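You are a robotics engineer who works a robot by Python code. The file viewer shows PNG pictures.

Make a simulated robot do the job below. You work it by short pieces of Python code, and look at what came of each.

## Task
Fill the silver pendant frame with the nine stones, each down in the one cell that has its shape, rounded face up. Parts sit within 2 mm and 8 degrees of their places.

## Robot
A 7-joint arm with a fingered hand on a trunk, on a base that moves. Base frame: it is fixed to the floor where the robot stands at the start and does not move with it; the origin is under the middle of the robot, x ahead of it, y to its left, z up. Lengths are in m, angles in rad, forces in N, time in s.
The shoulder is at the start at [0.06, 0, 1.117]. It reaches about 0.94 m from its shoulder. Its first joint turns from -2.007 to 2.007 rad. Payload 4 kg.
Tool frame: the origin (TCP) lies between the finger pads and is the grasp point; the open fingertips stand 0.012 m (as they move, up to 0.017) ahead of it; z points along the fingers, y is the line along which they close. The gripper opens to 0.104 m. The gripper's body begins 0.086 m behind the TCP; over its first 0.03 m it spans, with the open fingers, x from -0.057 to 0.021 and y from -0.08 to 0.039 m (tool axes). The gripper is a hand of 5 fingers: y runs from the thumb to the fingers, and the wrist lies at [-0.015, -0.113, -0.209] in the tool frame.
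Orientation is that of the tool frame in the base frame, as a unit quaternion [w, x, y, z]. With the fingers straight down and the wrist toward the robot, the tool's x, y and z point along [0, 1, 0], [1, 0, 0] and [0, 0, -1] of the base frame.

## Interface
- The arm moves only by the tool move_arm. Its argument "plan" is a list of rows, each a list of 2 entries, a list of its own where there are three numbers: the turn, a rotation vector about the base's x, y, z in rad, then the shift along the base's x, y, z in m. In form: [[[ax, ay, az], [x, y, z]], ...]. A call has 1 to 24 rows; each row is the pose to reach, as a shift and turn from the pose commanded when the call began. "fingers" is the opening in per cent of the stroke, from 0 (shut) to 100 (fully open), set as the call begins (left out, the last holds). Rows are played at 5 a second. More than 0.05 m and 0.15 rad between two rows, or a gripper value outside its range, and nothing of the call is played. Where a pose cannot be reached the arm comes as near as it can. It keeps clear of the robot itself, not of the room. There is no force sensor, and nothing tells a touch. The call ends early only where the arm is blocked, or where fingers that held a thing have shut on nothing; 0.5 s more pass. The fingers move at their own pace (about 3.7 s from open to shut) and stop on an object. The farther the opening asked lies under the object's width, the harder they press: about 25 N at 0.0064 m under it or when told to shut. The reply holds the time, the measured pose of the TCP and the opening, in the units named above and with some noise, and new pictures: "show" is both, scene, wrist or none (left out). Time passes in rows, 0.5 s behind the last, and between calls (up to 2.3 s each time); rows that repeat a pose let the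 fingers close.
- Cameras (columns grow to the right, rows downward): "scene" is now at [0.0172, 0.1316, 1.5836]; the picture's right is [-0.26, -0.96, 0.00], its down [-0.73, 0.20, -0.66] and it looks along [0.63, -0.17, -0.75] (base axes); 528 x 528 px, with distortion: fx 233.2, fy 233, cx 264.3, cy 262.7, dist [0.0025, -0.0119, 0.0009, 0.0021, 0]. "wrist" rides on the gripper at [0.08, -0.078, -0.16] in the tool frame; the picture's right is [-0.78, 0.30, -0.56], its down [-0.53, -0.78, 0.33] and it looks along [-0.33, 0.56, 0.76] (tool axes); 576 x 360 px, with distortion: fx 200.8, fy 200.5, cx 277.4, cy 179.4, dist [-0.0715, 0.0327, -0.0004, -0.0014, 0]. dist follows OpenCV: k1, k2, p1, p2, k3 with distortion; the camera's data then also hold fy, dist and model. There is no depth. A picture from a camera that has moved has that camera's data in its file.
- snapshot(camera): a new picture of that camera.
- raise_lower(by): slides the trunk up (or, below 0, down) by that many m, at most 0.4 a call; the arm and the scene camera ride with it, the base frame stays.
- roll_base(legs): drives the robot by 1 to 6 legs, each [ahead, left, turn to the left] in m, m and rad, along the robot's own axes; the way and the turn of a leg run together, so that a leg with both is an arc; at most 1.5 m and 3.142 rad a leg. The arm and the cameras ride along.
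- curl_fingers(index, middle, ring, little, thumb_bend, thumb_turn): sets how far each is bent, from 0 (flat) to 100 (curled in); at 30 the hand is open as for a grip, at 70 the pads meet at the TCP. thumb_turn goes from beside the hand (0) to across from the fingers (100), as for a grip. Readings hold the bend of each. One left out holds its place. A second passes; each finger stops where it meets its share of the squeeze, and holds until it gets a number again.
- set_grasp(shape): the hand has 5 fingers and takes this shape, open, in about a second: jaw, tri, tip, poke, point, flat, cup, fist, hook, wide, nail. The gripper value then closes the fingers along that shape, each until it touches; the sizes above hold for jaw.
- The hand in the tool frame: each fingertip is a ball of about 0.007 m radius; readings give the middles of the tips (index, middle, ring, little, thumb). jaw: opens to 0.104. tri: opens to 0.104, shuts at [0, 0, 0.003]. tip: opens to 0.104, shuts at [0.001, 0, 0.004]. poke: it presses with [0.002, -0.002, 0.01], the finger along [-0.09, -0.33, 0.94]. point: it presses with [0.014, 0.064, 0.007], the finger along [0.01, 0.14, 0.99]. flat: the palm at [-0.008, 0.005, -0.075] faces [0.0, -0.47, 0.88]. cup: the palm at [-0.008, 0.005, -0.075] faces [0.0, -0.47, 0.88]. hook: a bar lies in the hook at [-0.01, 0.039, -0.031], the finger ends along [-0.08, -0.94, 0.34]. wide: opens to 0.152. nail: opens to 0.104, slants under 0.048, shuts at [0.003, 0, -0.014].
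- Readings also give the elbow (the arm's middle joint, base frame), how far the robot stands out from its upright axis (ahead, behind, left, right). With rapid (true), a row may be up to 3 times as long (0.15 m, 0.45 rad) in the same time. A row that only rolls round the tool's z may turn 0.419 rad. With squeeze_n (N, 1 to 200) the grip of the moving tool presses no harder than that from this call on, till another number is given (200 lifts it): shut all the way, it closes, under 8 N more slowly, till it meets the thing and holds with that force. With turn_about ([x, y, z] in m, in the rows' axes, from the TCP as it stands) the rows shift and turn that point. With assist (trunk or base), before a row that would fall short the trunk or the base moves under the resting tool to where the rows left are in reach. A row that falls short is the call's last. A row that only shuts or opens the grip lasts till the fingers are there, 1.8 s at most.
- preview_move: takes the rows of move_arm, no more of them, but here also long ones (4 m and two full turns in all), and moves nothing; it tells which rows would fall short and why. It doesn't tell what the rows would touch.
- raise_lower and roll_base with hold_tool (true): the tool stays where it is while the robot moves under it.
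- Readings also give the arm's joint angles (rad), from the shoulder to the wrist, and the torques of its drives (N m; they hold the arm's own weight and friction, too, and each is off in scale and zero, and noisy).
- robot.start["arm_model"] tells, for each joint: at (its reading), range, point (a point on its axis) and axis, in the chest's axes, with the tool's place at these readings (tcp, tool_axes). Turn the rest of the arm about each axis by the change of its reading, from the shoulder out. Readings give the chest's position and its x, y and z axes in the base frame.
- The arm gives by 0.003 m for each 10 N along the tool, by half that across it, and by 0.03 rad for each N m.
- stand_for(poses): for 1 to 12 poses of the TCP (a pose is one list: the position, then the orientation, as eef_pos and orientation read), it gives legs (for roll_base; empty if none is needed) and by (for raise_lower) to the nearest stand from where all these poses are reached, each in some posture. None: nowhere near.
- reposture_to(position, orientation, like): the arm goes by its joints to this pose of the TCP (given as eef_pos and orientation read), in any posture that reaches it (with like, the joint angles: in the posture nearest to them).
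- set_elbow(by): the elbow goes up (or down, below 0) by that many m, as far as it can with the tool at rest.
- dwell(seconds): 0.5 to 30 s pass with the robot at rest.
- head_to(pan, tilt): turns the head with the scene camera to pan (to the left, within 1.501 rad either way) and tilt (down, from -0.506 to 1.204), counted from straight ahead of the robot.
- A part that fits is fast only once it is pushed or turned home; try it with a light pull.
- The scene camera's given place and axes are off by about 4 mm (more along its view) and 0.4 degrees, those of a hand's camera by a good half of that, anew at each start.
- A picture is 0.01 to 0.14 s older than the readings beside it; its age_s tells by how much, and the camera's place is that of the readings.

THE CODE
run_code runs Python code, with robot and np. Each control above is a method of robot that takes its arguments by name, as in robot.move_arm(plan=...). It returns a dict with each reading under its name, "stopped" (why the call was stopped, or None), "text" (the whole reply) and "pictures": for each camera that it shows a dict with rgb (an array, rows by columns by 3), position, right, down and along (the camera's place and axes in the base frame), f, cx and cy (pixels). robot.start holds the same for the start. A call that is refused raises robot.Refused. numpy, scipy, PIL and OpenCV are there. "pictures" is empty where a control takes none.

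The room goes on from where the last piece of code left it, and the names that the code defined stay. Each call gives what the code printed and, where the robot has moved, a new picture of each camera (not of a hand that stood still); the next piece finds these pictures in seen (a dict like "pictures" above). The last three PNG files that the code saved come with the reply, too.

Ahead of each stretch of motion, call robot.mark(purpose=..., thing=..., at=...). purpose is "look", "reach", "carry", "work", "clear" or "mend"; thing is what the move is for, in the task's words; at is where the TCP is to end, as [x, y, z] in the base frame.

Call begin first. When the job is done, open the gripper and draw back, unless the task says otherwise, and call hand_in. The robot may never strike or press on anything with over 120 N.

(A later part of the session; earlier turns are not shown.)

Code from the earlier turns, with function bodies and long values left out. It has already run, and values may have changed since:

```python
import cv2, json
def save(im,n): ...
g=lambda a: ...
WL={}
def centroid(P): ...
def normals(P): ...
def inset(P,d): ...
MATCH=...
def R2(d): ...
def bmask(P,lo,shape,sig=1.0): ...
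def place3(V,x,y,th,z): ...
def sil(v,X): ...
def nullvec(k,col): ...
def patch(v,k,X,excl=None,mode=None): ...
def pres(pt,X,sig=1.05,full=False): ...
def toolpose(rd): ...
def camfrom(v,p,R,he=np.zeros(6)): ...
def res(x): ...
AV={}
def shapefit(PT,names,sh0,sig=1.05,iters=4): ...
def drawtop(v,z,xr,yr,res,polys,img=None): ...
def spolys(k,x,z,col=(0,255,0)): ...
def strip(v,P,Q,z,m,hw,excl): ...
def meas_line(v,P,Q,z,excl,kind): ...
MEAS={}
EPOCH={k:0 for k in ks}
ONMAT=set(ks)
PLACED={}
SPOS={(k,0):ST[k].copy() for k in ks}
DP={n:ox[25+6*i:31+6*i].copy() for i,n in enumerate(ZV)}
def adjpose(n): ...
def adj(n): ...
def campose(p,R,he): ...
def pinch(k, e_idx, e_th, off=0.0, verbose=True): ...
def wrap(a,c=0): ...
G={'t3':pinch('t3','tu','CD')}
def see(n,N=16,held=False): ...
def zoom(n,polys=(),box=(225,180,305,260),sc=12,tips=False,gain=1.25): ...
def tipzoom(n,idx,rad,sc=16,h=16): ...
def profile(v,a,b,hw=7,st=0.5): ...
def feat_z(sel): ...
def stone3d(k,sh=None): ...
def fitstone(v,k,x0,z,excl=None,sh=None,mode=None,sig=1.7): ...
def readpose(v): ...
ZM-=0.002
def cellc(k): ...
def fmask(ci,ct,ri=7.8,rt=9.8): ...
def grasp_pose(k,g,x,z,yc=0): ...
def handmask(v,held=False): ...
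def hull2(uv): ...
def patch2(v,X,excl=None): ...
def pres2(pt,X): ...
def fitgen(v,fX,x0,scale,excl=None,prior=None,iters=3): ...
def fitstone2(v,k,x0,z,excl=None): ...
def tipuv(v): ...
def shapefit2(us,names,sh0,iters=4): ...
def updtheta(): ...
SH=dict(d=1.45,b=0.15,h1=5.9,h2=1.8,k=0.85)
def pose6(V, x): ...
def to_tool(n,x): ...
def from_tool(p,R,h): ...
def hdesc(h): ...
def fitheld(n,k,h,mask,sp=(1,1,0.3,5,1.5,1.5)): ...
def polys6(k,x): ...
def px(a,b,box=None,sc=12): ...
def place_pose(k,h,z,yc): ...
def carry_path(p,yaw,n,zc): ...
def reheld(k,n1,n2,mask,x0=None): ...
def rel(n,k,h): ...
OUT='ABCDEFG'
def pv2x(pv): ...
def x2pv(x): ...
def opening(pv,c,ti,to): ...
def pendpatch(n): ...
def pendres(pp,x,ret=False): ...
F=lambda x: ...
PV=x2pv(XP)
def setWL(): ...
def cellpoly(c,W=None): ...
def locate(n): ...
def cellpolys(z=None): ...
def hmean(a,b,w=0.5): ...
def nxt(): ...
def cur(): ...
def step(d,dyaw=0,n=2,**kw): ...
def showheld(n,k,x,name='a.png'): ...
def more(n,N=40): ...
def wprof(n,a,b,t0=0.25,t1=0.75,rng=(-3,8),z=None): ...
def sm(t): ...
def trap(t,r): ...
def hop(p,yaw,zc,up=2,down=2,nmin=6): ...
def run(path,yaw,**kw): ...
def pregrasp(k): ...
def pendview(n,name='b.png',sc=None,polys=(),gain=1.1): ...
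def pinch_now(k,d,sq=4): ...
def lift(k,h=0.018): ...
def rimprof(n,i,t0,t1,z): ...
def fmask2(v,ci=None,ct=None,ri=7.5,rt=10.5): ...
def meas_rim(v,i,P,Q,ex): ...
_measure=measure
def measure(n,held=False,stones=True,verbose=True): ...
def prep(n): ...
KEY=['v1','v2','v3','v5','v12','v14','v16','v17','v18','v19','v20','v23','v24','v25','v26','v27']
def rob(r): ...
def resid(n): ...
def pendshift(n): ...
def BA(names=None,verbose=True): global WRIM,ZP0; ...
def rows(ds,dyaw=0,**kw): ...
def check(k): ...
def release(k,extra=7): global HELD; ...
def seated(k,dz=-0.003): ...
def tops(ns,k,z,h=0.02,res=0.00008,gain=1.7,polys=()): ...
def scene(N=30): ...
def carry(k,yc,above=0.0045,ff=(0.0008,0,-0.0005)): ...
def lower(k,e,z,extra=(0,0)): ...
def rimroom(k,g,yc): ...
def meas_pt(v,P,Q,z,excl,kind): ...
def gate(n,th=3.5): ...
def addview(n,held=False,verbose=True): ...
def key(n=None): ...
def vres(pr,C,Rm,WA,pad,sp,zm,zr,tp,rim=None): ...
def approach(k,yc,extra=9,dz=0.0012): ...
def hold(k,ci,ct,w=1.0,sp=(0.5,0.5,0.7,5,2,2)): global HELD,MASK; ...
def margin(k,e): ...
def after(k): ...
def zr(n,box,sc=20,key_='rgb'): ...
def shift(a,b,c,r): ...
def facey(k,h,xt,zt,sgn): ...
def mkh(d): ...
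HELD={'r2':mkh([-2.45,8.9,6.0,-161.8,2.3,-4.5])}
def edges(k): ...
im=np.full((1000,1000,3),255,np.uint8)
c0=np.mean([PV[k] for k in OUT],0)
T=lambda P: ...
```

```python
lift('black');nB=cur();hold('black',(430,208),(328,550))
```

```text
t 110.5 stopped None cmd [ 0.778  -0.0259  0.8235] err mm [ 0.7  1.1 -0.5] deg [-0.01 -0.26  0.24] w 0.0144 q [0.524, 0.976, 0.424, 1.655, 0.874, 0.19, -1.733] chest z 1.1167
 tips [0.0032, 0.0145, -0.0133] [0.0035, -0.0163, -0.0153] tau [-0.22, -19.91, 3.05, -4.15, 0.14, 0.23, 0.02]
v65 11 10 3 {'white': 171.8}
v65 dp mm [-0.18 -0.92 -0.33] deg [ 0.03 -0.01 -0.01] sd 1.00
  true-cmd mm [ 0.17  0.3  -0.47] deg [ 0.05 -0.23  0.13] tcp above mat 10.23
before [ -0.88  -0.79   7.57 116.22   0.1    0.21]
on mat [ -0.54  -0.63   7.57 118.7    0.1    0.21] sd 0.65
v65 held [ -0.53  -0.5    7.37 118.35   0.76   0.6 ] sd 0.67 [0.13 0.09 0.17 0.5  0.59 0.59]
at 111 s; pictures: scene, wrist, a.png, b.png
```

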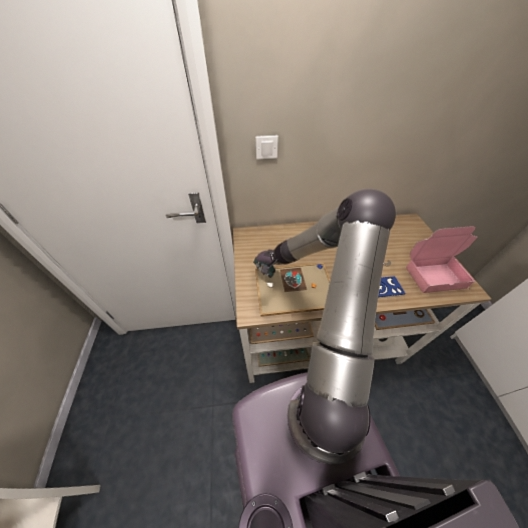

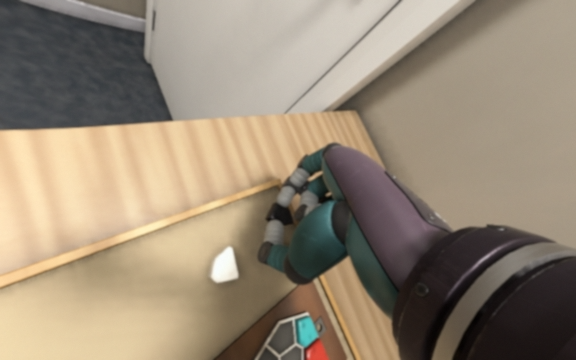

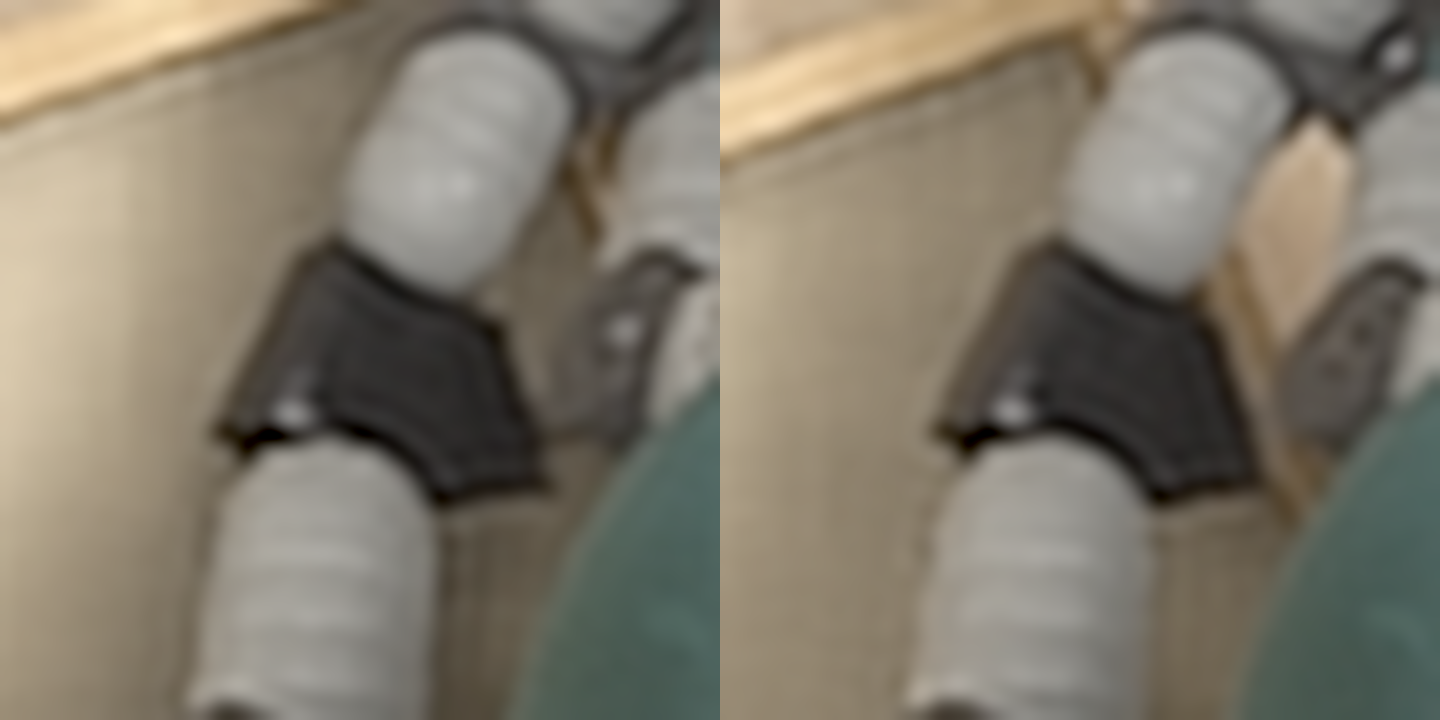

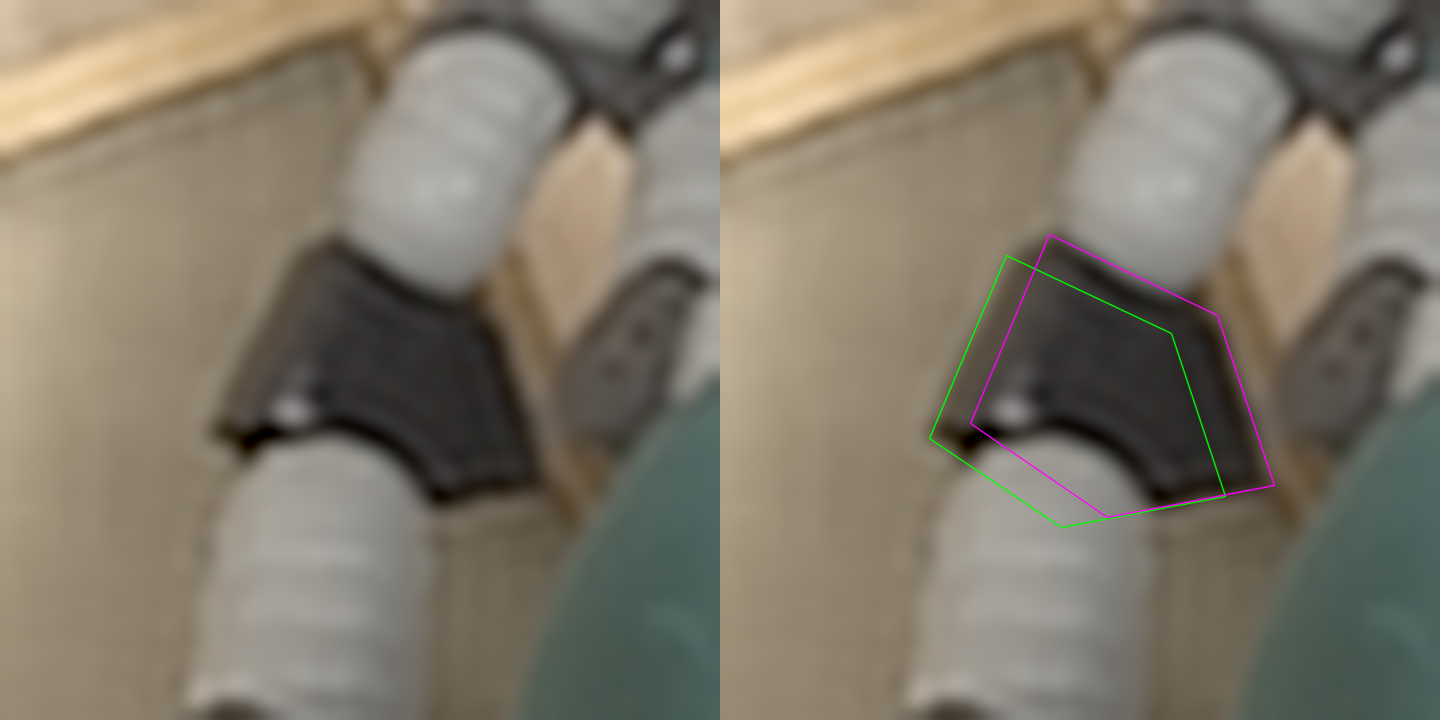

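```python
e=carry('black',-118,above=0.0048,ff=(0.0008,-0.0003,0))
```

```text
t 115.3 stopped None cmd [ 0.7298 -0.1131  0.8151] err mm [ 0.5 -0.1 -1.7] deg [-0.22  0.06  0.  ] w 0.0144 q [0.459, 1.229, 0.752, 1.353, 1.883, -1.504, -0.431] chest z 1.1162
 tips [0.0032, 0.0145, -0.0133] [0.0035, -0.0163, -0.0153] tau [-0.22, -20.75, 3.87, -3.56, -0.49, -0.72, 0.06]
v66 0 12 21 {'white': 172.7, 'or': -32.6, 'blue': -167.9}
v66 dp mm [-0.55  0.29  0.39] deg [-0.07  0.01  0.02] sd 0.84
  true-cmd mm [ 0.29  0.17 -1.01] deg [-0.25  0.04 -0.  ] tcp above mat 1.31
stone - cell [ 1.1  -0.08  3.78  0.   -0.08 -0.91]
at 115 s; pictures: scene, wrist, a.png
```

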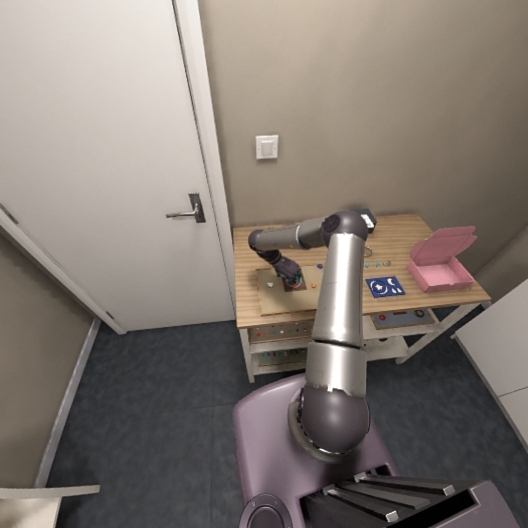

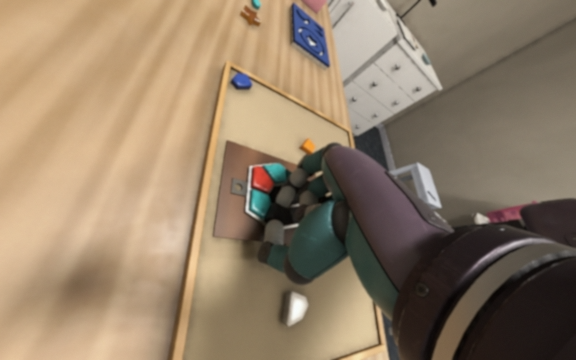

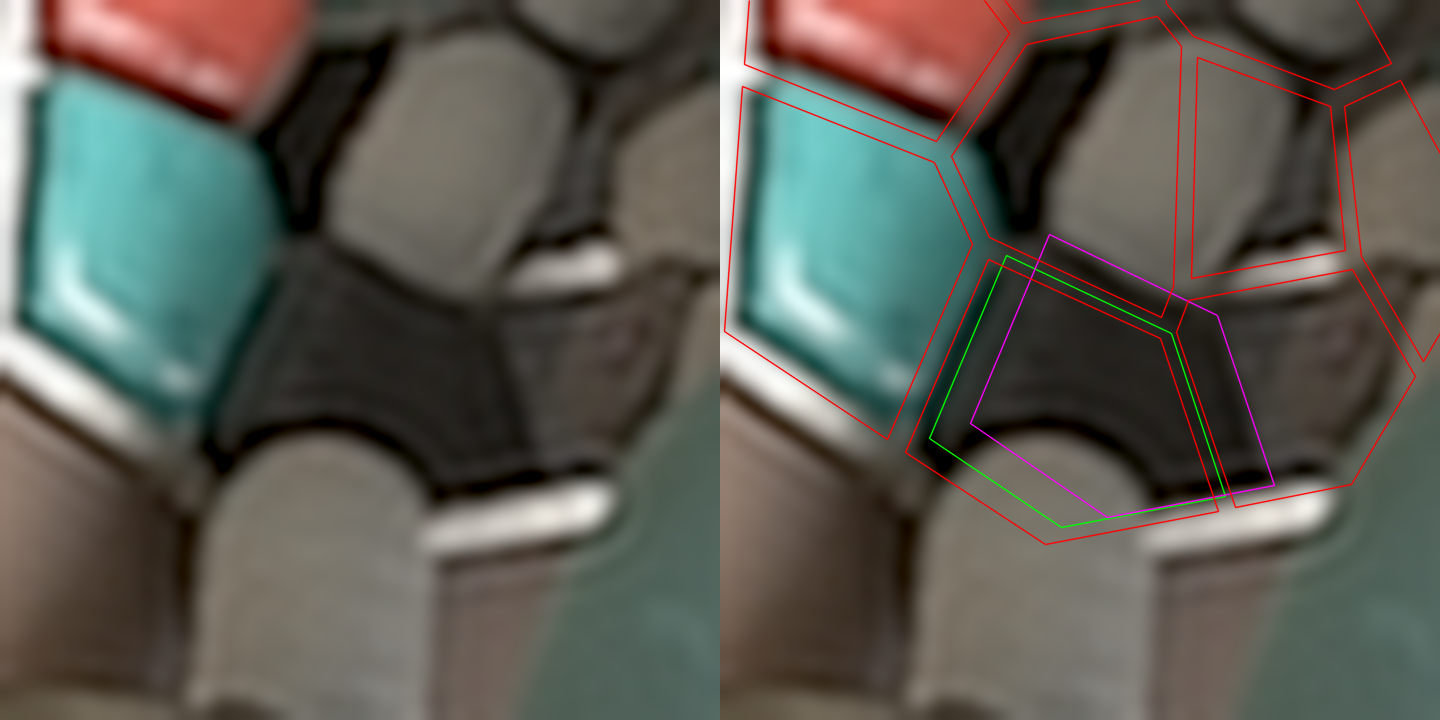

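```python
more(cur(),40)
pendview(cur(),'b.png',polys=cellpolys()+sum([seated(k,-0.002) for k in PLACED],[]))
```

```text
at 115 s; pictures: b.png
```

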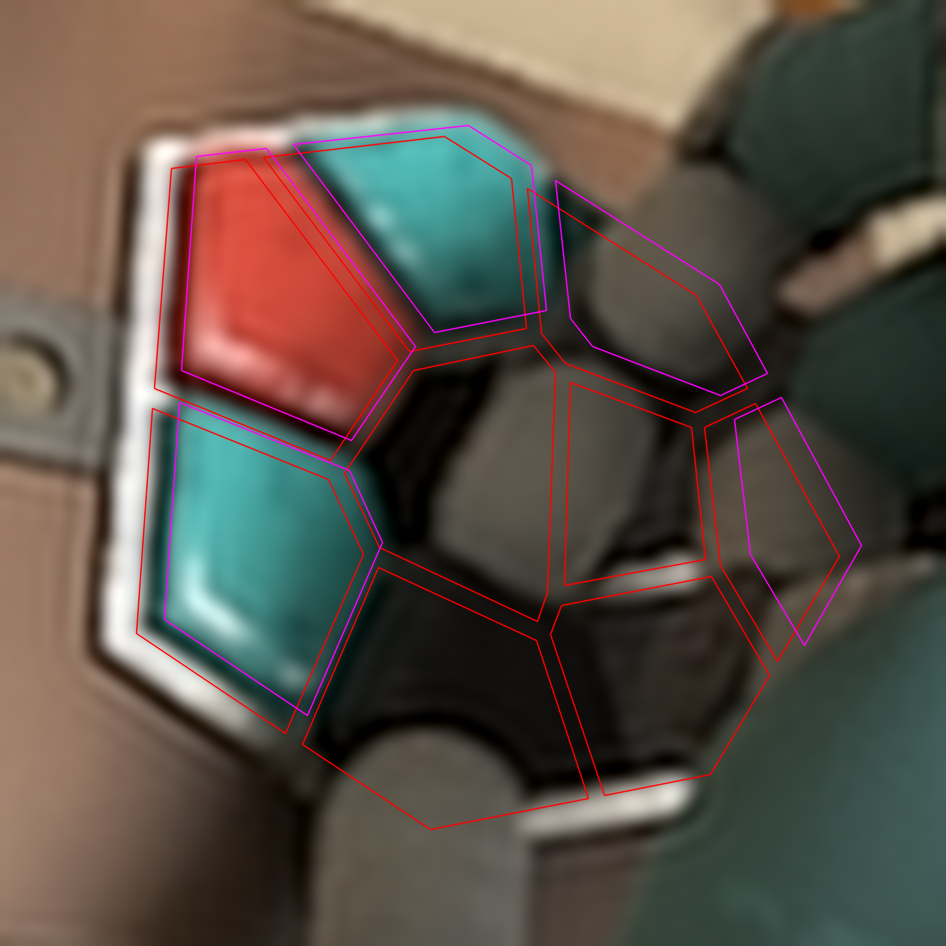

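```python
key(); x,e=rel(cur(),'black',HELD['black']); print(DP[cur()]*1e3,KEY)
for k in('blue','white','or'):
    print(k,SPOS[k,0])
    for n in KEY+['v60','v63','v65']:
        if (k,0) in MEAS[n]['s']:
            x,sd,se=fitstone2(AV[n],k,SPOS[k,0],ZM,fmask2(AV[n]));print('  ',n,x.round(4),'sd %.2f'%sd,'dist %.2f'%np.linalg.norm(AV[n]['position']-np.r_[x[:2],ZM]))
```

```text
HE [-0.35  1.63  0.  ] [-0.02 -0.13  0.11] ZM 0.8128 ridge +4.90 pad 2.16 rim +2.19 w -1.40 rms 0.53
HE [-0.34  1.64  0.  ] [-0.02 -0.13  0.12] ZM 0.8128 ridge +4.90 pad 2.16 rim +2.17 w -1.40 rms 0.53
v66 [ 1.4  1.   0.4  0.2  0.1 -0.4  1.   1.   0.3 -0.1 -0.3 -3.  -3.3  0.9  1.2 -0.3  0.3 -0.5 -0.4 -0.4 -0.3 -0.3 -0.3 -0.2 -0.1 -0.1 -0.1  0.1 -0.4 -0.2 -0.2 -0.2  0.2 -0.   0.2 -0.1  0.9] h 1.38
stone - cell [ 1.23 -0.08  3.85 -0.01 -0.07 -0.91]
[-0.3285  0.2387  0.4133 -0.8068  0.2514  0.1241] ['v1', 'v2', 'v3', 'v5', 'v12', 'v14', 'v16', 'v17', 'v18', 'v19', 'v20', 'v23', 'v24', 'v25', 'v26', 'v27', 'v28', 'v29', 'v38', 'v35', 'v36', 'v37', 'v44', 'v47', 'v53', 'v58', 'v66']
blue [   0.7561   -0.2667 -159.2943]
   v1 [   0.7559   -0.2671 -165.0217] sd 0.77 dist 0.47
   v53 [   0.7556   -0.2666 -163.8576] sd 1.18 dist 0.29
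   v58 [   0.7562   -0.2667 -165.3315] sd 0.85 dist 0.17
   v66 [   0.7559   -0.2666 -167.885 ] sd 1.11 dist 0.26
   v60 [   0.7561   -0.2667 -165.6506] sd 0.84 dist 0.17
white [  0.7213  -0.032  172.4922]
   v1 [  0.721   -0.033  173.9898] sd 0.46 dist 0.46
   v2 [  0.7206  -0.0331 171.034 ] sd 0.45 dist 0.28
   v3 [  0.7203  -0.0329 170.945 ] sd 0.61 dist 0.23
   v5 [  0.7208  -0.0325 170.9826] sd 0.70 dist 0.21
   v12 [  0.7208  -0.0323 170.9912] sd 0.69 dist 0.21
   v14 [  0.7209  -0.0322 171.4738] sd 0.60 dist 0.23
   v16 [  0.722   -0.0304 172.159 ] sd 0.65 dist 0.22
   v17 [  0.7219  -0.0307 172.5852] sd 0.68 dist 0.22
   v18 [  0.7217  -0.0311 172.1459] sd 0.67 dist 0.23
   v19 [  0.7222  -0.0296 175.3442] sd 0.57 dist 0.26
   v20 [  0.7223  -0.0295 174.8218] sd 0.57 dist 0.26
   v23 [  0.7223  -0.0295 175.0233] sd 0.56 dist 0.26
   v24 [  0.7223  -0.0295 175.3784] sd 0.61 dist 0.26
   v38 [  0.722   -0.0329 172.194 ] sd 0.55 dist 0.22
   v44 [  0.7241  -0.0332 172.766 ] sd 0.62 dist 0.24
   v47 [  0.7209  -0.0314 172.9758] sd 0.48 dist 0.22
   v66 [  0.719   -0.0345 172.6756] sd 0.53 dist 0.20
   v65 [  0.7193  -0.0351 171.7787] sd 0.33 dist 0.18
or [  0.6687  -0.2017 -31.8673]
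   v1 [  0.6683  -0.2017 -35.2511] sd 0.42 dist 0.42
   v2 [  0.6686  -0.2018 -29.754 ] sd 0.76 dist 0.26
   v3 [  0.6687  -0.2019 -32.4958] sd 0.79 dist 0.21
   v5 [  0.6686  -0.202  -32.2678] sd 0.89 dist 0.19
   v12 [  0.6686  -0.202  -32.0465] sd 0.82 dist 0.19
   v14 [  0.6686  -0.202  -31.7286] sd 0.82 dist 0.20
   v16 [  0.6686  -0.2018 -30.9622] sd 0.78 dist 0.17
   v17 [  0.6686  -0.2018 -31.4689] sd 0.82 dist 0.16
   v18 [  0.6686  -0.2018 -31.6798] sd 0.78 dist 0.18
   v19 [  0.6691  -0.2016 -31.9478] sd 0.83 dist 0.17
   v20 [  0.669   -0.2017 -32.0094] sd 0.81 dist 0.17
   v23 [  0.669   -0.2017 -31.7027] sd 0.78 dist 0.17
   v24 [  0.669   -0.2017 -31.8116] sd 0.79 dist 0.17
   v27 [  0.6681  -0.2015 -32.1232] sd 0.46 dist 0.26
   v28 [  0.6688  -0.2014 -30.6002] sd 0.84 dist 0.17
   v29 [  0.6688  -0.2014 -30.2274] sd 0.82 dist 0.16
   v38 [  0.6683  -0.2013 -32.9322] sd 0.60 dist 0.21
   v35 [  0.6686  -0.2019 -31.2786] sd 0.42 dist 0.23
   v36 [  0.6685  -0.2019 -31.6455] sd 0.43 dist 0.23
   v37 [  0.6684  -0.2014 -31.7956] sd 0.41 dist 0.24
   v47 [  0.6686  -0.2022 -31.829 ] sd 0.67 dist 0.17
   v53 [  0.6685  -0.2016 -31.6691] sd 0.43 dist 0.21
   v58 [  0.6689  -0.2015 -32.5308] sd 0.48 dist 0.21
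   v66 [  0.6691  -0.2012 -32.627 ] sd 0.37 dist 0.26
   v60 [  0.6688  -0.2013 -32.6686] sd 0.49 dist 0.20
at 115 s; pictures: none, as the robot has not moved
```

```python
for n in MEAS:MEAS[n]['s'].pop(('white',0),None)
_measure0=_measure
def _measure(n,held=False,stones=True,verbose=True):
    _measure0(n,held,stones,verbose);MEAS[n]['s'].pop(('white',0),None)
SPOS['white',0]=np.array([0.7193,-0.0345,172.]);SPOS['blue',0][2]=-165.2
key();print({k:SPOS[k,0] for k in ONMAT})
SPOS['white',0]=np.array([0.7193,-0.0345,172.]);SPOS['blue',0][2]=-165.2
for n in ('v63','v64','v65'):print(n,locate(n),DP[n][:3]*1e3)
hold('black',(430,208),(328,550))
x,e=rel(cur(),'black',HELD['black']);pendview(cur(),'b.png',polys=cellpolys()+sum([seated(k,-0.002) for k in PLACED],[]))
```

```text
HE [-0.35  1.63  0.  ] [-0.02 -0.13  0.11] ZM 0.8127 ridge +4.97 pad 2.19 rim +2.25 w -1.35 rms 0.51
HE [-0.35  1.63  0.  ] [-0.02 -0.13  0.11] ZM 0.8127 ridge +4.97 pad 2.19 rim +2.25 w -1.35 rms 0.51
v66 [ 1.4  1.   0.4  0.2  0.1 -0.4  1.   1.1  0.4 -0.1 -0.2  0.8  1.1 -0.4  0.1 -0.6 -0.5 -0.4 -0.4 -0.3 -0.3 -0.2 -0.1 -0.  -0.1  0.1 -0.4 -0.2 -0.3 -0.2  0.1 -0.   0.2 -0.1  0.6] h 1.38
{'white': array([  0.7193,  -0.0345, 172.    ]), 'blue': array([   0.7561,   -0.2667, -165.2   ]), 'or': array([  0.6687,  -0.2017, -31.8673])}
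v63 0.5001601308827066 [-0.0495  0.5304 -0.7733]
v64 0.43892695166435 [ 0.7639  0.5142 -0.5101]
v65 0.5189755533032924 [-0.1146 -0.8954 -0.3305]
before [ -0.74  -0.88   7.41 116.22   0.1    0.21]
on mat [ -0.46  -0.78   7.41 118.7    0.1    0.21] sd 0.65
v65 held [ -0.45  -0.66   7.22 118.35   0.74   0.59] sd 0.67 [0.13 0.09 0.17 0.5  0.59 0.59]
stone - cell [ 1.01 -0.14  3.63 -0.01 -0.06 -0.88]
at 115 s; pictures: b.png
```

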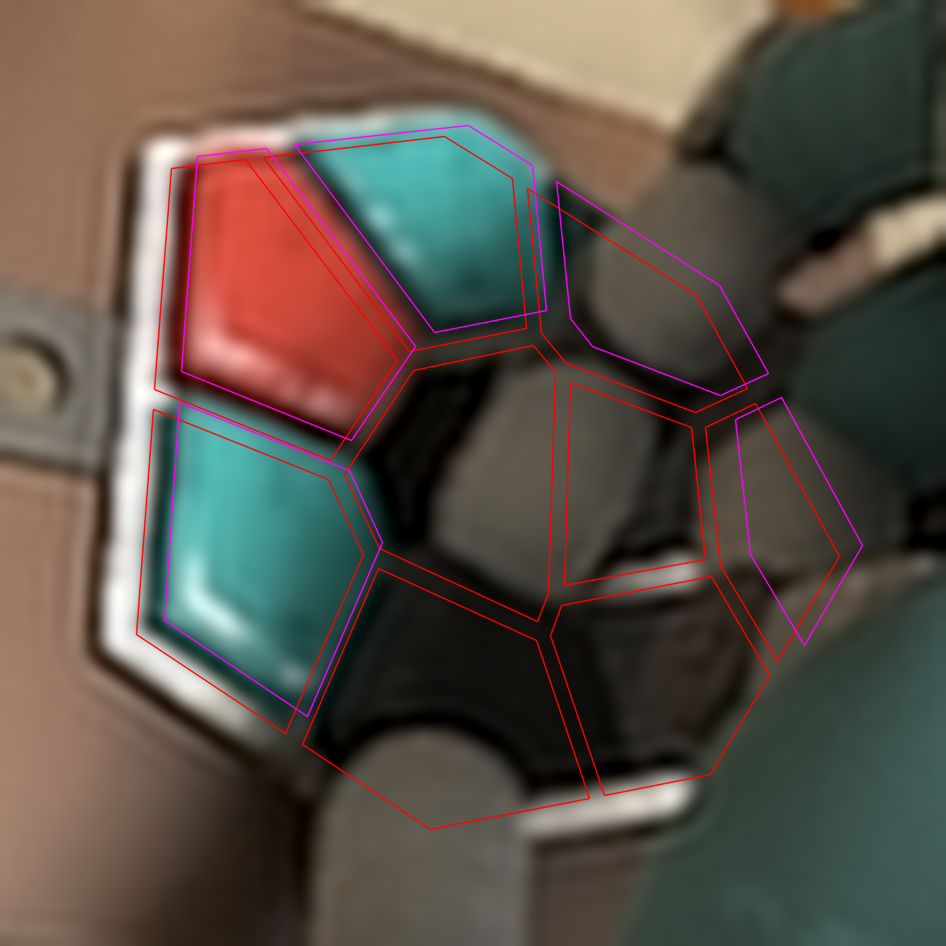

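```python
d=np.array([-0.7,0.0,-2.0]);rows([d*[0.8,0.8,0.25],d*[1,1,0.7],d,d]);e=check('black');print(margin('black',e))
```

```text
t 116.3 stopped None cmd [ 0.7291 -0.1131  0.8131] err mm [-0.1 -1.2 -1.3] deg [-0.22  0.06  0.  ] w 0.0144 q [0.463, 1.23, 0.75, 1.356, 1.881, -1.501, -0.429] chest z 1.1162
 tips [0.0032, 0.0145, -0.0133] [0.0035, -0.0163, -0.0153] tau [0.08, -20.74, 3.89, -3.62, -0.49, -0.72, -0.03]
v67 0 11 20 {'or': -32.7, 'blue': -168.5}
v67 dp mm [-0.3   0.72  0.29] deg [-0.03  0.03  0.01] sd 0.49
  true-cmd mm [-0.1  -0.83 -0.64] deg [-0.25  0.01  0.03] tcp above mat -0.22
stone - cell [-0.28 -1.02  2.03  0.04 -0.09 -0.92]
1.0624111472383144
at 116 s; pictures: scene, wrist, a.png
```

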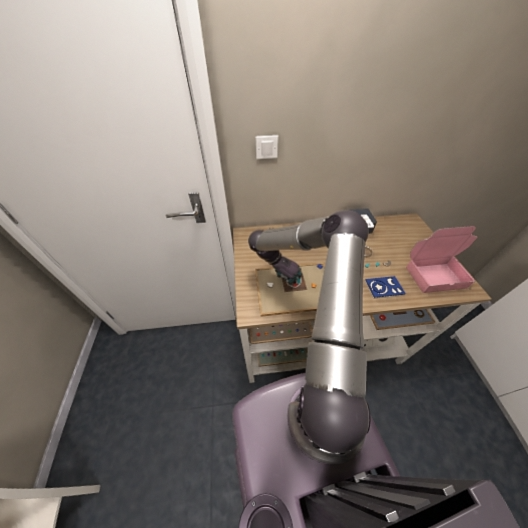

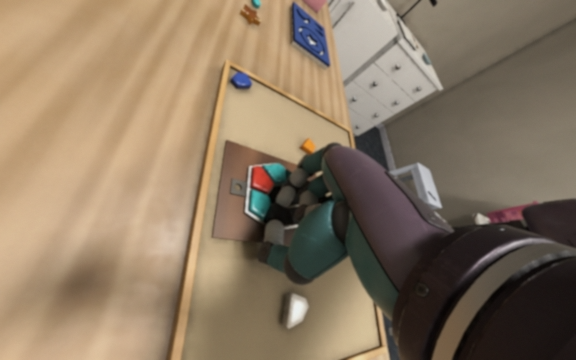

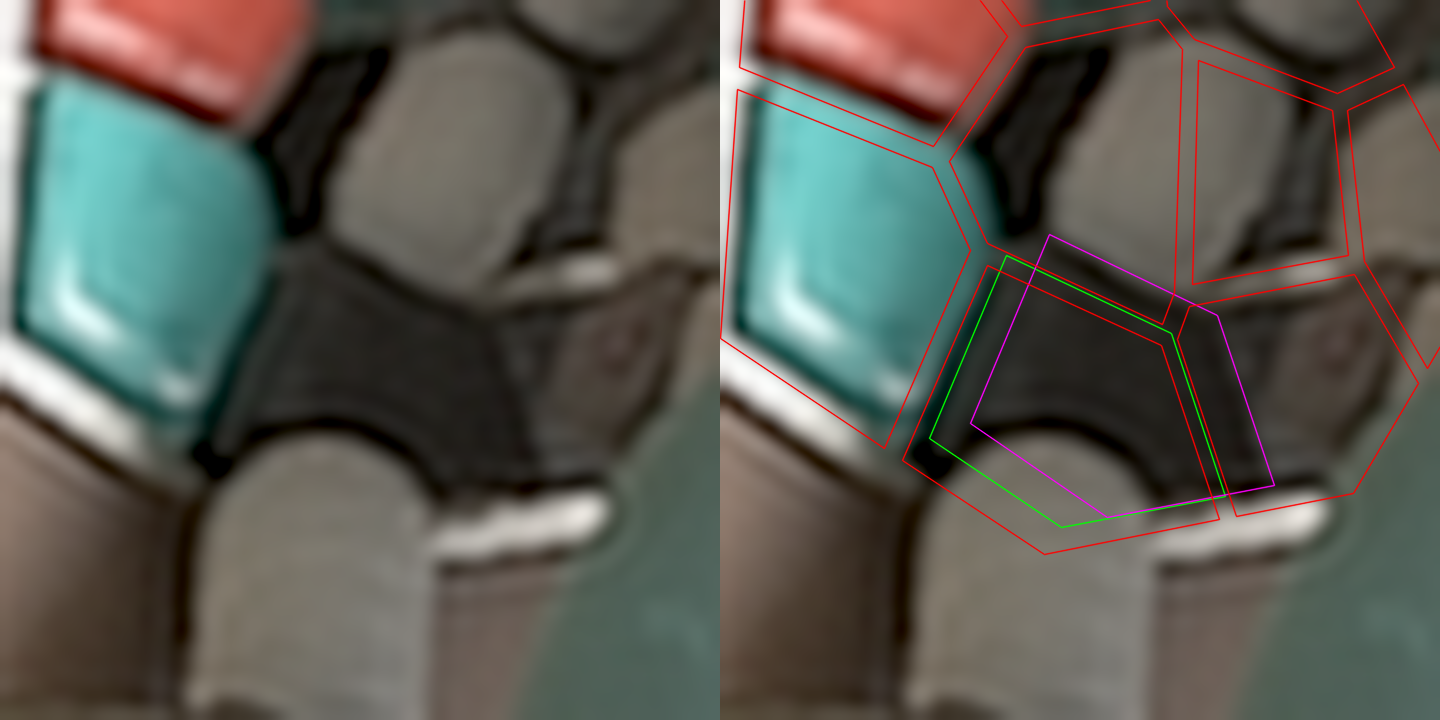

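```python
d=np.array([0.25,0.75,-0.4]);rows([d*[1,1,0.3],d,d]);e=check('black');print(margin('black',e))
```

```text
t 117.0 stopped None cmd [ 0.7294 -0.1124  0.8127] err mm [ 0.1  1.4 -0.1] deg [-0.22  0.06  0.  ] w 0.0144 q [0.457, 1.232, 0.752, 1.351, 1.881, -1.503, -0.429] chest z 1.1162
 tips [0.0032, 0.0145, -0.0133] [0.0035, -0.0163, -0.0153] tau [0.04, -20.72, 4.04, -3.19, -0.45, -0.73, 0.04]
v68 0 12 20 {'or': -32.2, 'blue': -167.7}
v68 dp mm [ 0.48 -0.5  -0.25] deg [-0.04  0.01  0.05] sd 0.52
  true-cmd mm [ 0.79  0.06 -0.39] deg [-0.2   0.06  0.02] tcp above mat -0.36
stone - cell [ 0.87  0.6   1.89  0.02 -0.04 -0.87]
0.9737536883730287
at 117 s; pictures: scene, wrist, a.png
```

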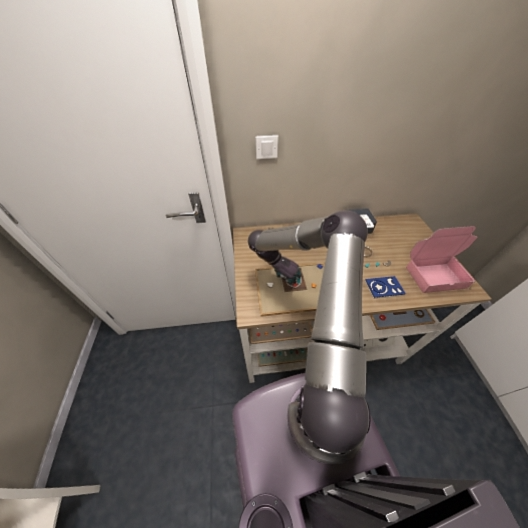

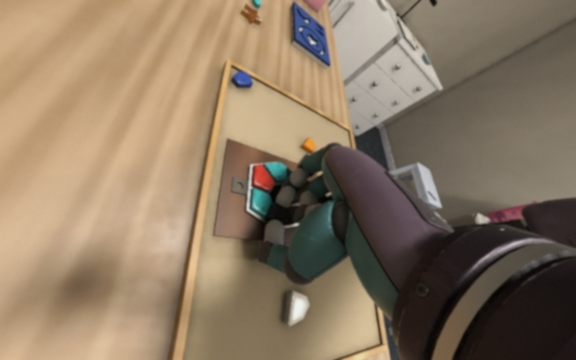

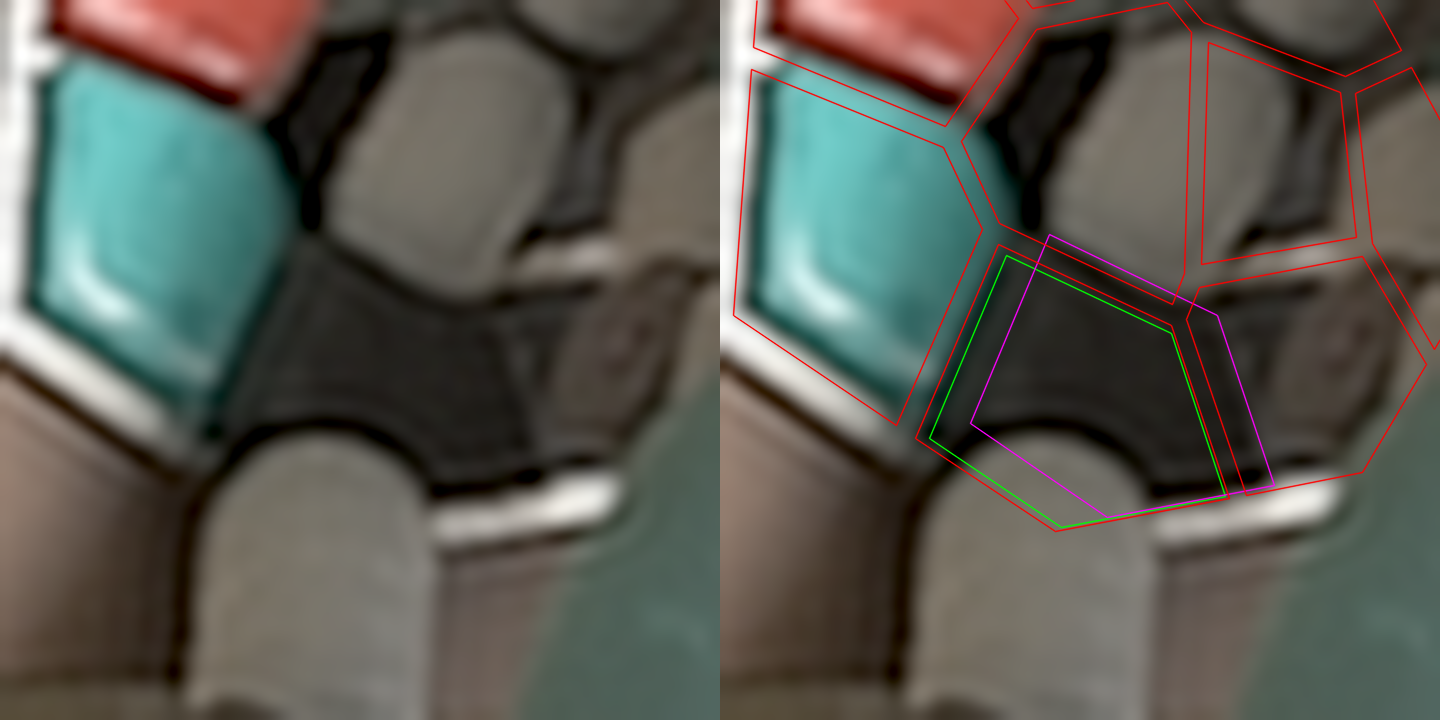

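```python
d=np.array([-0.4,-0.28,-0.3]);rows([d*[1,1,0.3],d]);e=check('black');print(margin('black',e))
```

```text
t 117.5 stopped None cmd [ 0.729  -0.1126  0.8124] err mm [-0.3  0.5  0.5] deg [-0.22  0.06  0.  ] w 0.0144 q [0.459, 1.23, 0.752, 1.358, 1.881, -1.501, -0.426] chest z 1.1162
 tips [0.0032, 0.0145, -0.0133] [0.0035, -0.0163, -0.0153] tau [0.58, -21.71, 4.22, -3.14, -0.39, -0.7, 0.04]
v69 0 11 20 {'or': -31.7, 'blue': -168.0}
v69 dp mm [ 0.38  0.13 -0.62] deg [-0.01  0.01  0.03] sd 0.48
  true-cmd mm [ 0.05  0.32 -0.34] deg [-0.24  0.07  0.04] tcp above mat -0.61
stone - cell [-0.27  0.59  1.64  0.04 -0.07 -0.86]
0.6236230963036948
at 118 s; pictures: scene, wrist, a.png
```

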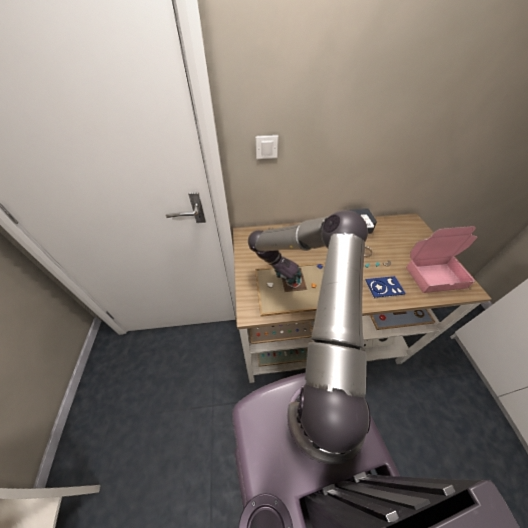

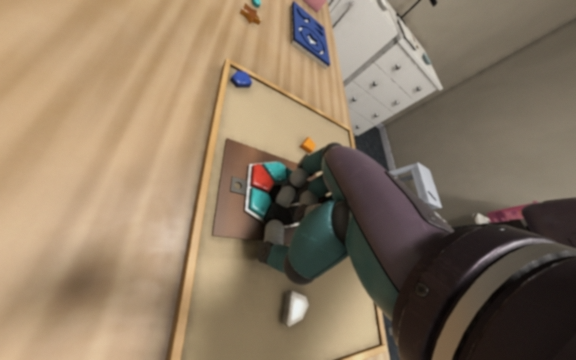

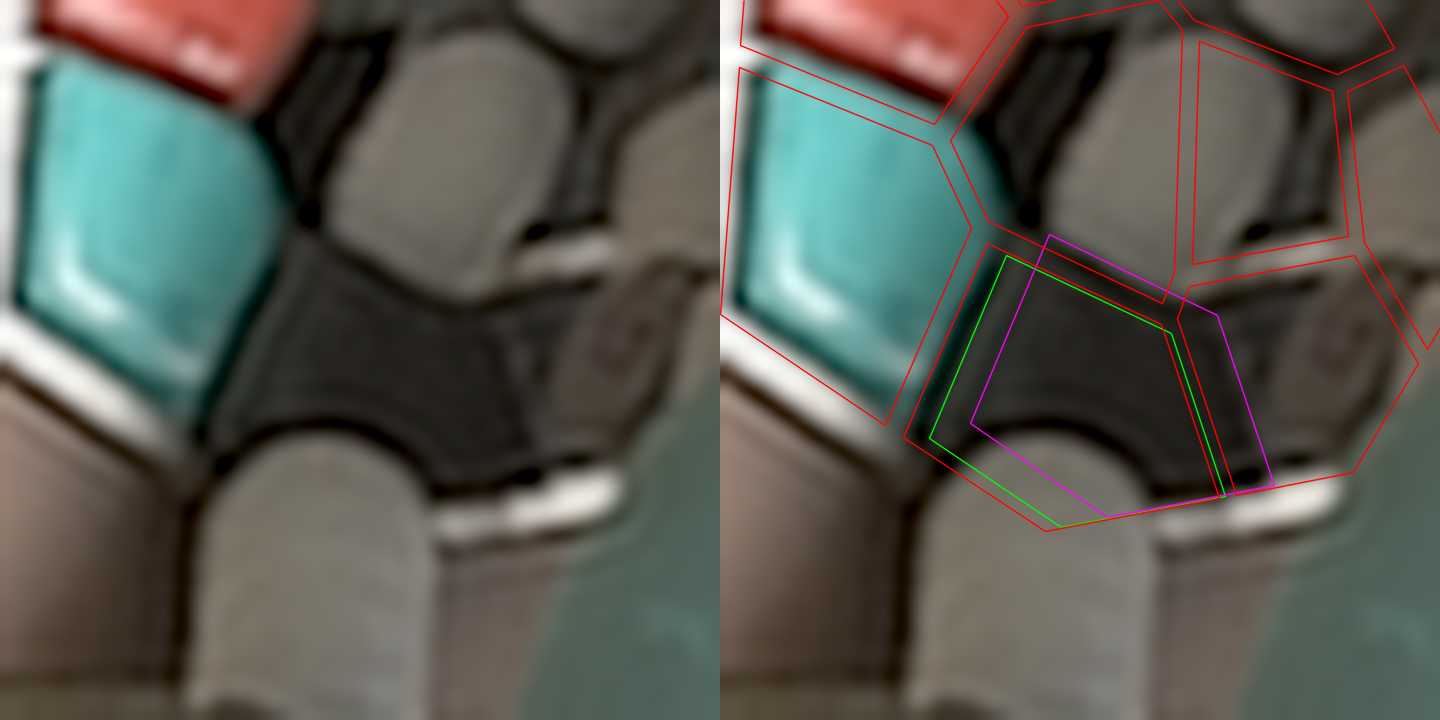

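```python
d=np.array([0.05,-0.2,-0.55]);rows([d*[1,1,0.2],d*[1,1,0.7],d]);e=check('black');print(margin('black',e))
```

```text
t 118.5 stopped None cmd [ 0.729  -0.1128  0.8119] err mm [-0.   1.1  1. ] deg [-0.22  0.06  0.  ] w 0.0144 q [0.457, 1.232, 0.752, 1.356, 1.881, -1.501, -0.424] chest z 1.1162
 tips [0.0032, 0.0145, -0.0133] [0.0035, -0.0163, -0.0153] tau [-0.23, -20.54, 4.2, -3.55, -0.3, -0.81, 0.03]
v70 0 11 21 {'or': -31.3, 'blue': -168.2}
v70 dp mm [ 0.   -0.05 -0.76] deg [-0.02 -0.    0.04] sd 0.47
  true-cmd mm [ 0.02  1.26 -0.12] deg [-0.28  0.06  0.03] tcp above mat -0.95
stone - cell [-0.25  1.33  1.3   0.03 -0.11 -0.87]
1.3568892800080705
at 118 s; pictures: scene, wrist, a.png
```

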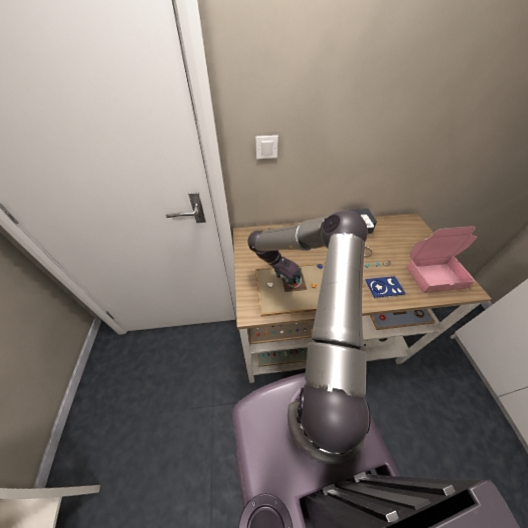

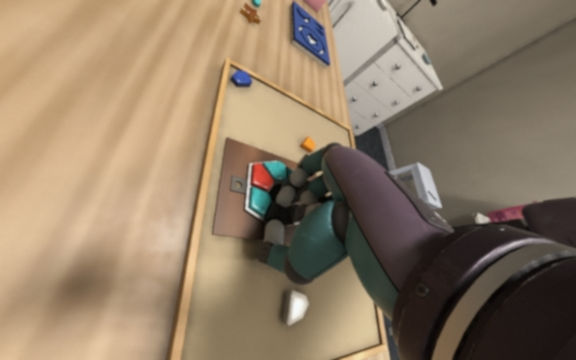

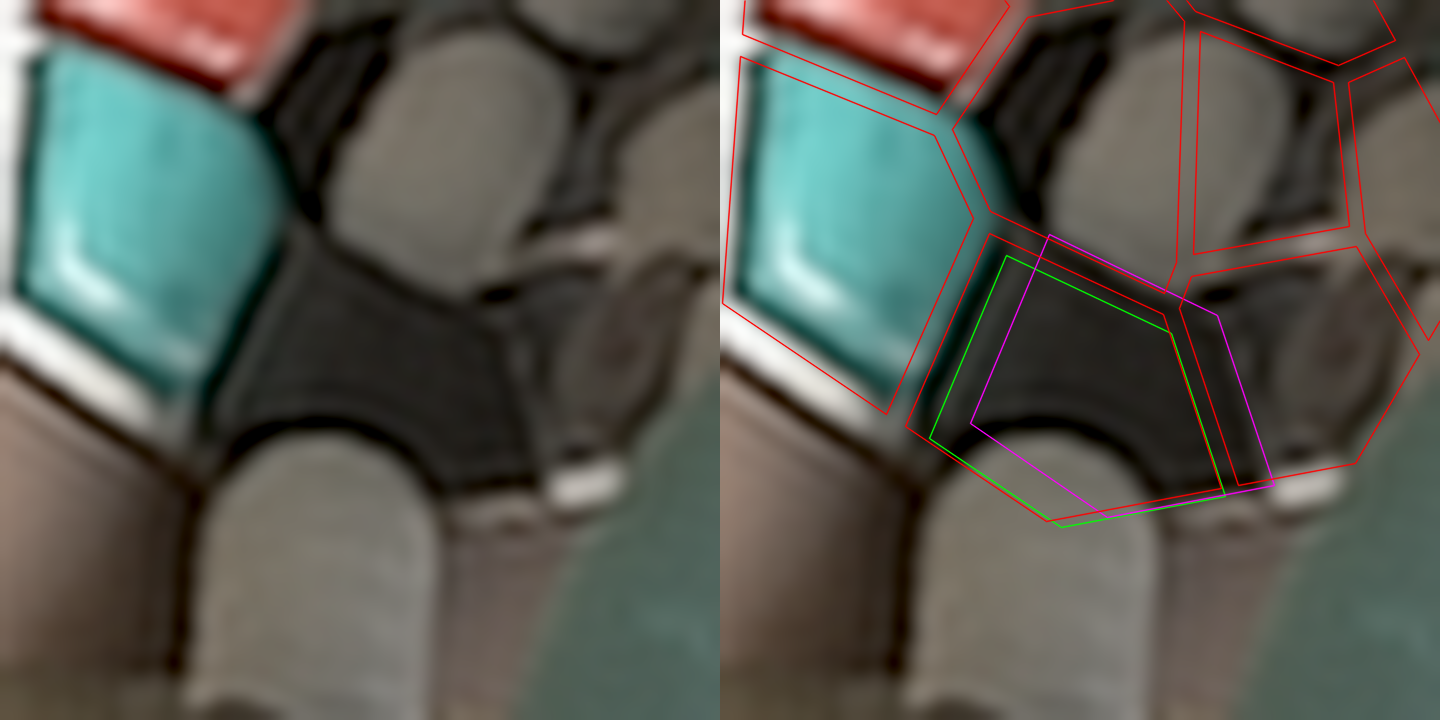

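```python
d=np.array([0.05,-0.65,-0.2]);rows([d*[1,1,0.2],d,d]);e=check('black');print(margin('black',e))
```

```text
t 119.1 stopped None cmd [ 0.7291 -0.1135  0.8117] err mm [-0.5  1.4  1.5] deg [-0.22  0.06  0.  ] w 0.0144 q [0.459, 1.23, 0.752, 1.358, 1.881, -1.501, -0.426] chest z 1.1162
 tips [0.0032, 0.0145, -0.0133] [0.0035, -0.0163, -0.0153] tau [0.73, -21.74, 4.19, -3.06, -0.4, -0.78, -0.01]
v71 0 11 20 {'or': -31.4, 'blue': -168.0}
v71 dp mm [ 0.06  0.03 -0.7 ] deg [-0.01 -0.    0.04] sd 0.46
  true-cmd mm [-0.34  1.56  0.4 ] deg [-0.26  0.07  0.03] tcp above mat -0.62
stone - cell [-0.56  0.98  1.63  0.03 -0.09 -0.86]
1.0477370921483584
at 119 s; pictures: scene, wrist, a.png
```

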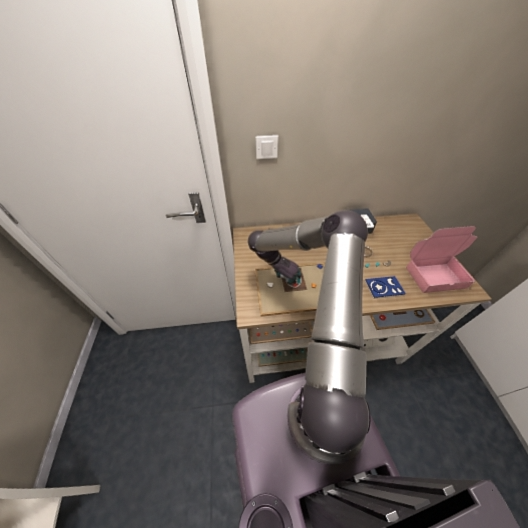

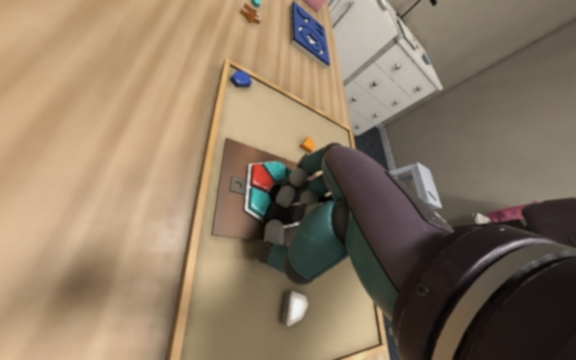

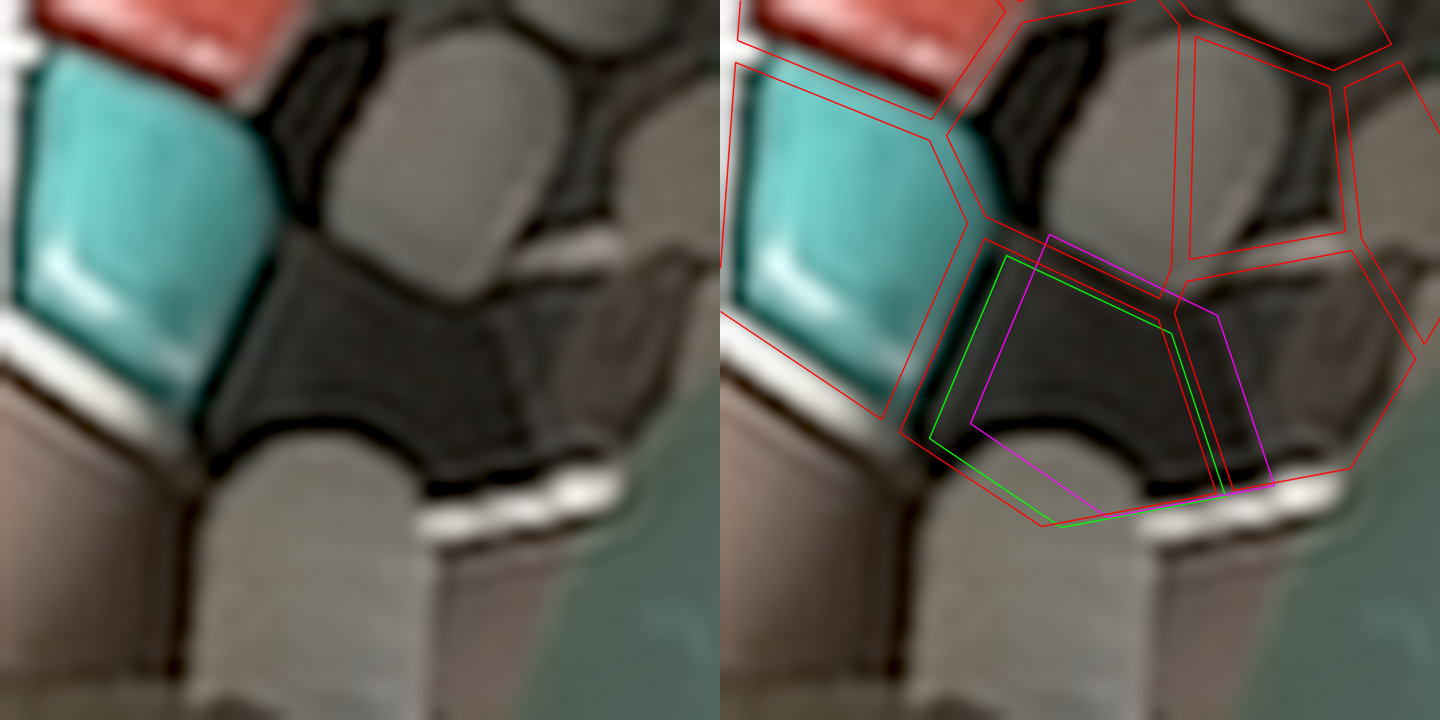

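```python
more(cur(),60)
B3=(258,192,300,232)
save(np.vstack([np.hstack([zoom(n,box=B3,gain=2.0,sc=11) for n in r_]) for r_ in (('v65','v67','v68'),('v69','v70','v71'))]),'a.png')
for n in ('v66','v67','v68','v69','v70','v71'):
    print(n,'idx',shift('v66',n,px(430,208)+np.array([0,1]),8),'joint',shift('v66',n,px(530,45),7),'thumb',shift('v66',n,px(325,500),9),AV[n]['read']['joint angles'])
```

```text
v66 idx (array([ 0., -0.]), np.float64(0.0)) joint (array([0., 0.]), np.float64(0.0)) thumb (array([0., 0.]), np.float64(0.0)) [0.459, 1.229, 0.752, 1.353, 1.883, -1.504, -0.431]
v67 idx (array([0.  , 0.03]), np.float64(0.05)) joint (array([0.01, 0.03]), np.float64(0.02)) thumb (array([-0.01,  0.06]), np.float64(0.05)) [0.463, 1.23, 0.75, 1.356, 1.881, -1.501, -0.429]
v68 idx (array([0.05, 0.  ]), np.float64(0.05)) joint (array([-0.02, -0.04]), np.float64(0.02)) thumb (array([ 0.05, -0.  ]), np.float64(0.06)) [0.457, 1.232, 0.752, 1.351, 1.881, -1.503, -0.429]
v69 idx (array([0.11, 0.02]), np.float64(0.08)) joint (array([ 0.  , -0.03]), np.float64(0.02)) thumb (array([0.01, 0.  ]), np.float64(0.06)) [0.459, 1.23, 0.752, 1.358, 1.881, -1.501, -0.426]
v70 idx (array([-0.01, -0.13]), np.float64(0.1)) joint (array([-0.06, -0.05]), np.float64(0.05)) thumb (array([-0.15, -0.11]), np.float64(0.09)) [0.457, 1.232, 0.752, 1.356, 1.881, -1.501, -0.424]
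v71 idx (array([-0.12, -0.13]), np.float64(0.12)) joint (array([-0.21, -0.24]), np.float64(0.08)) thumb (array([-0.13, -0.19]), np.float64(0.07)) [0.459, 1.23, 0.752, 1.358, 1.881, -1.501, -0.426]
at 119 s; pictures: a.png
```

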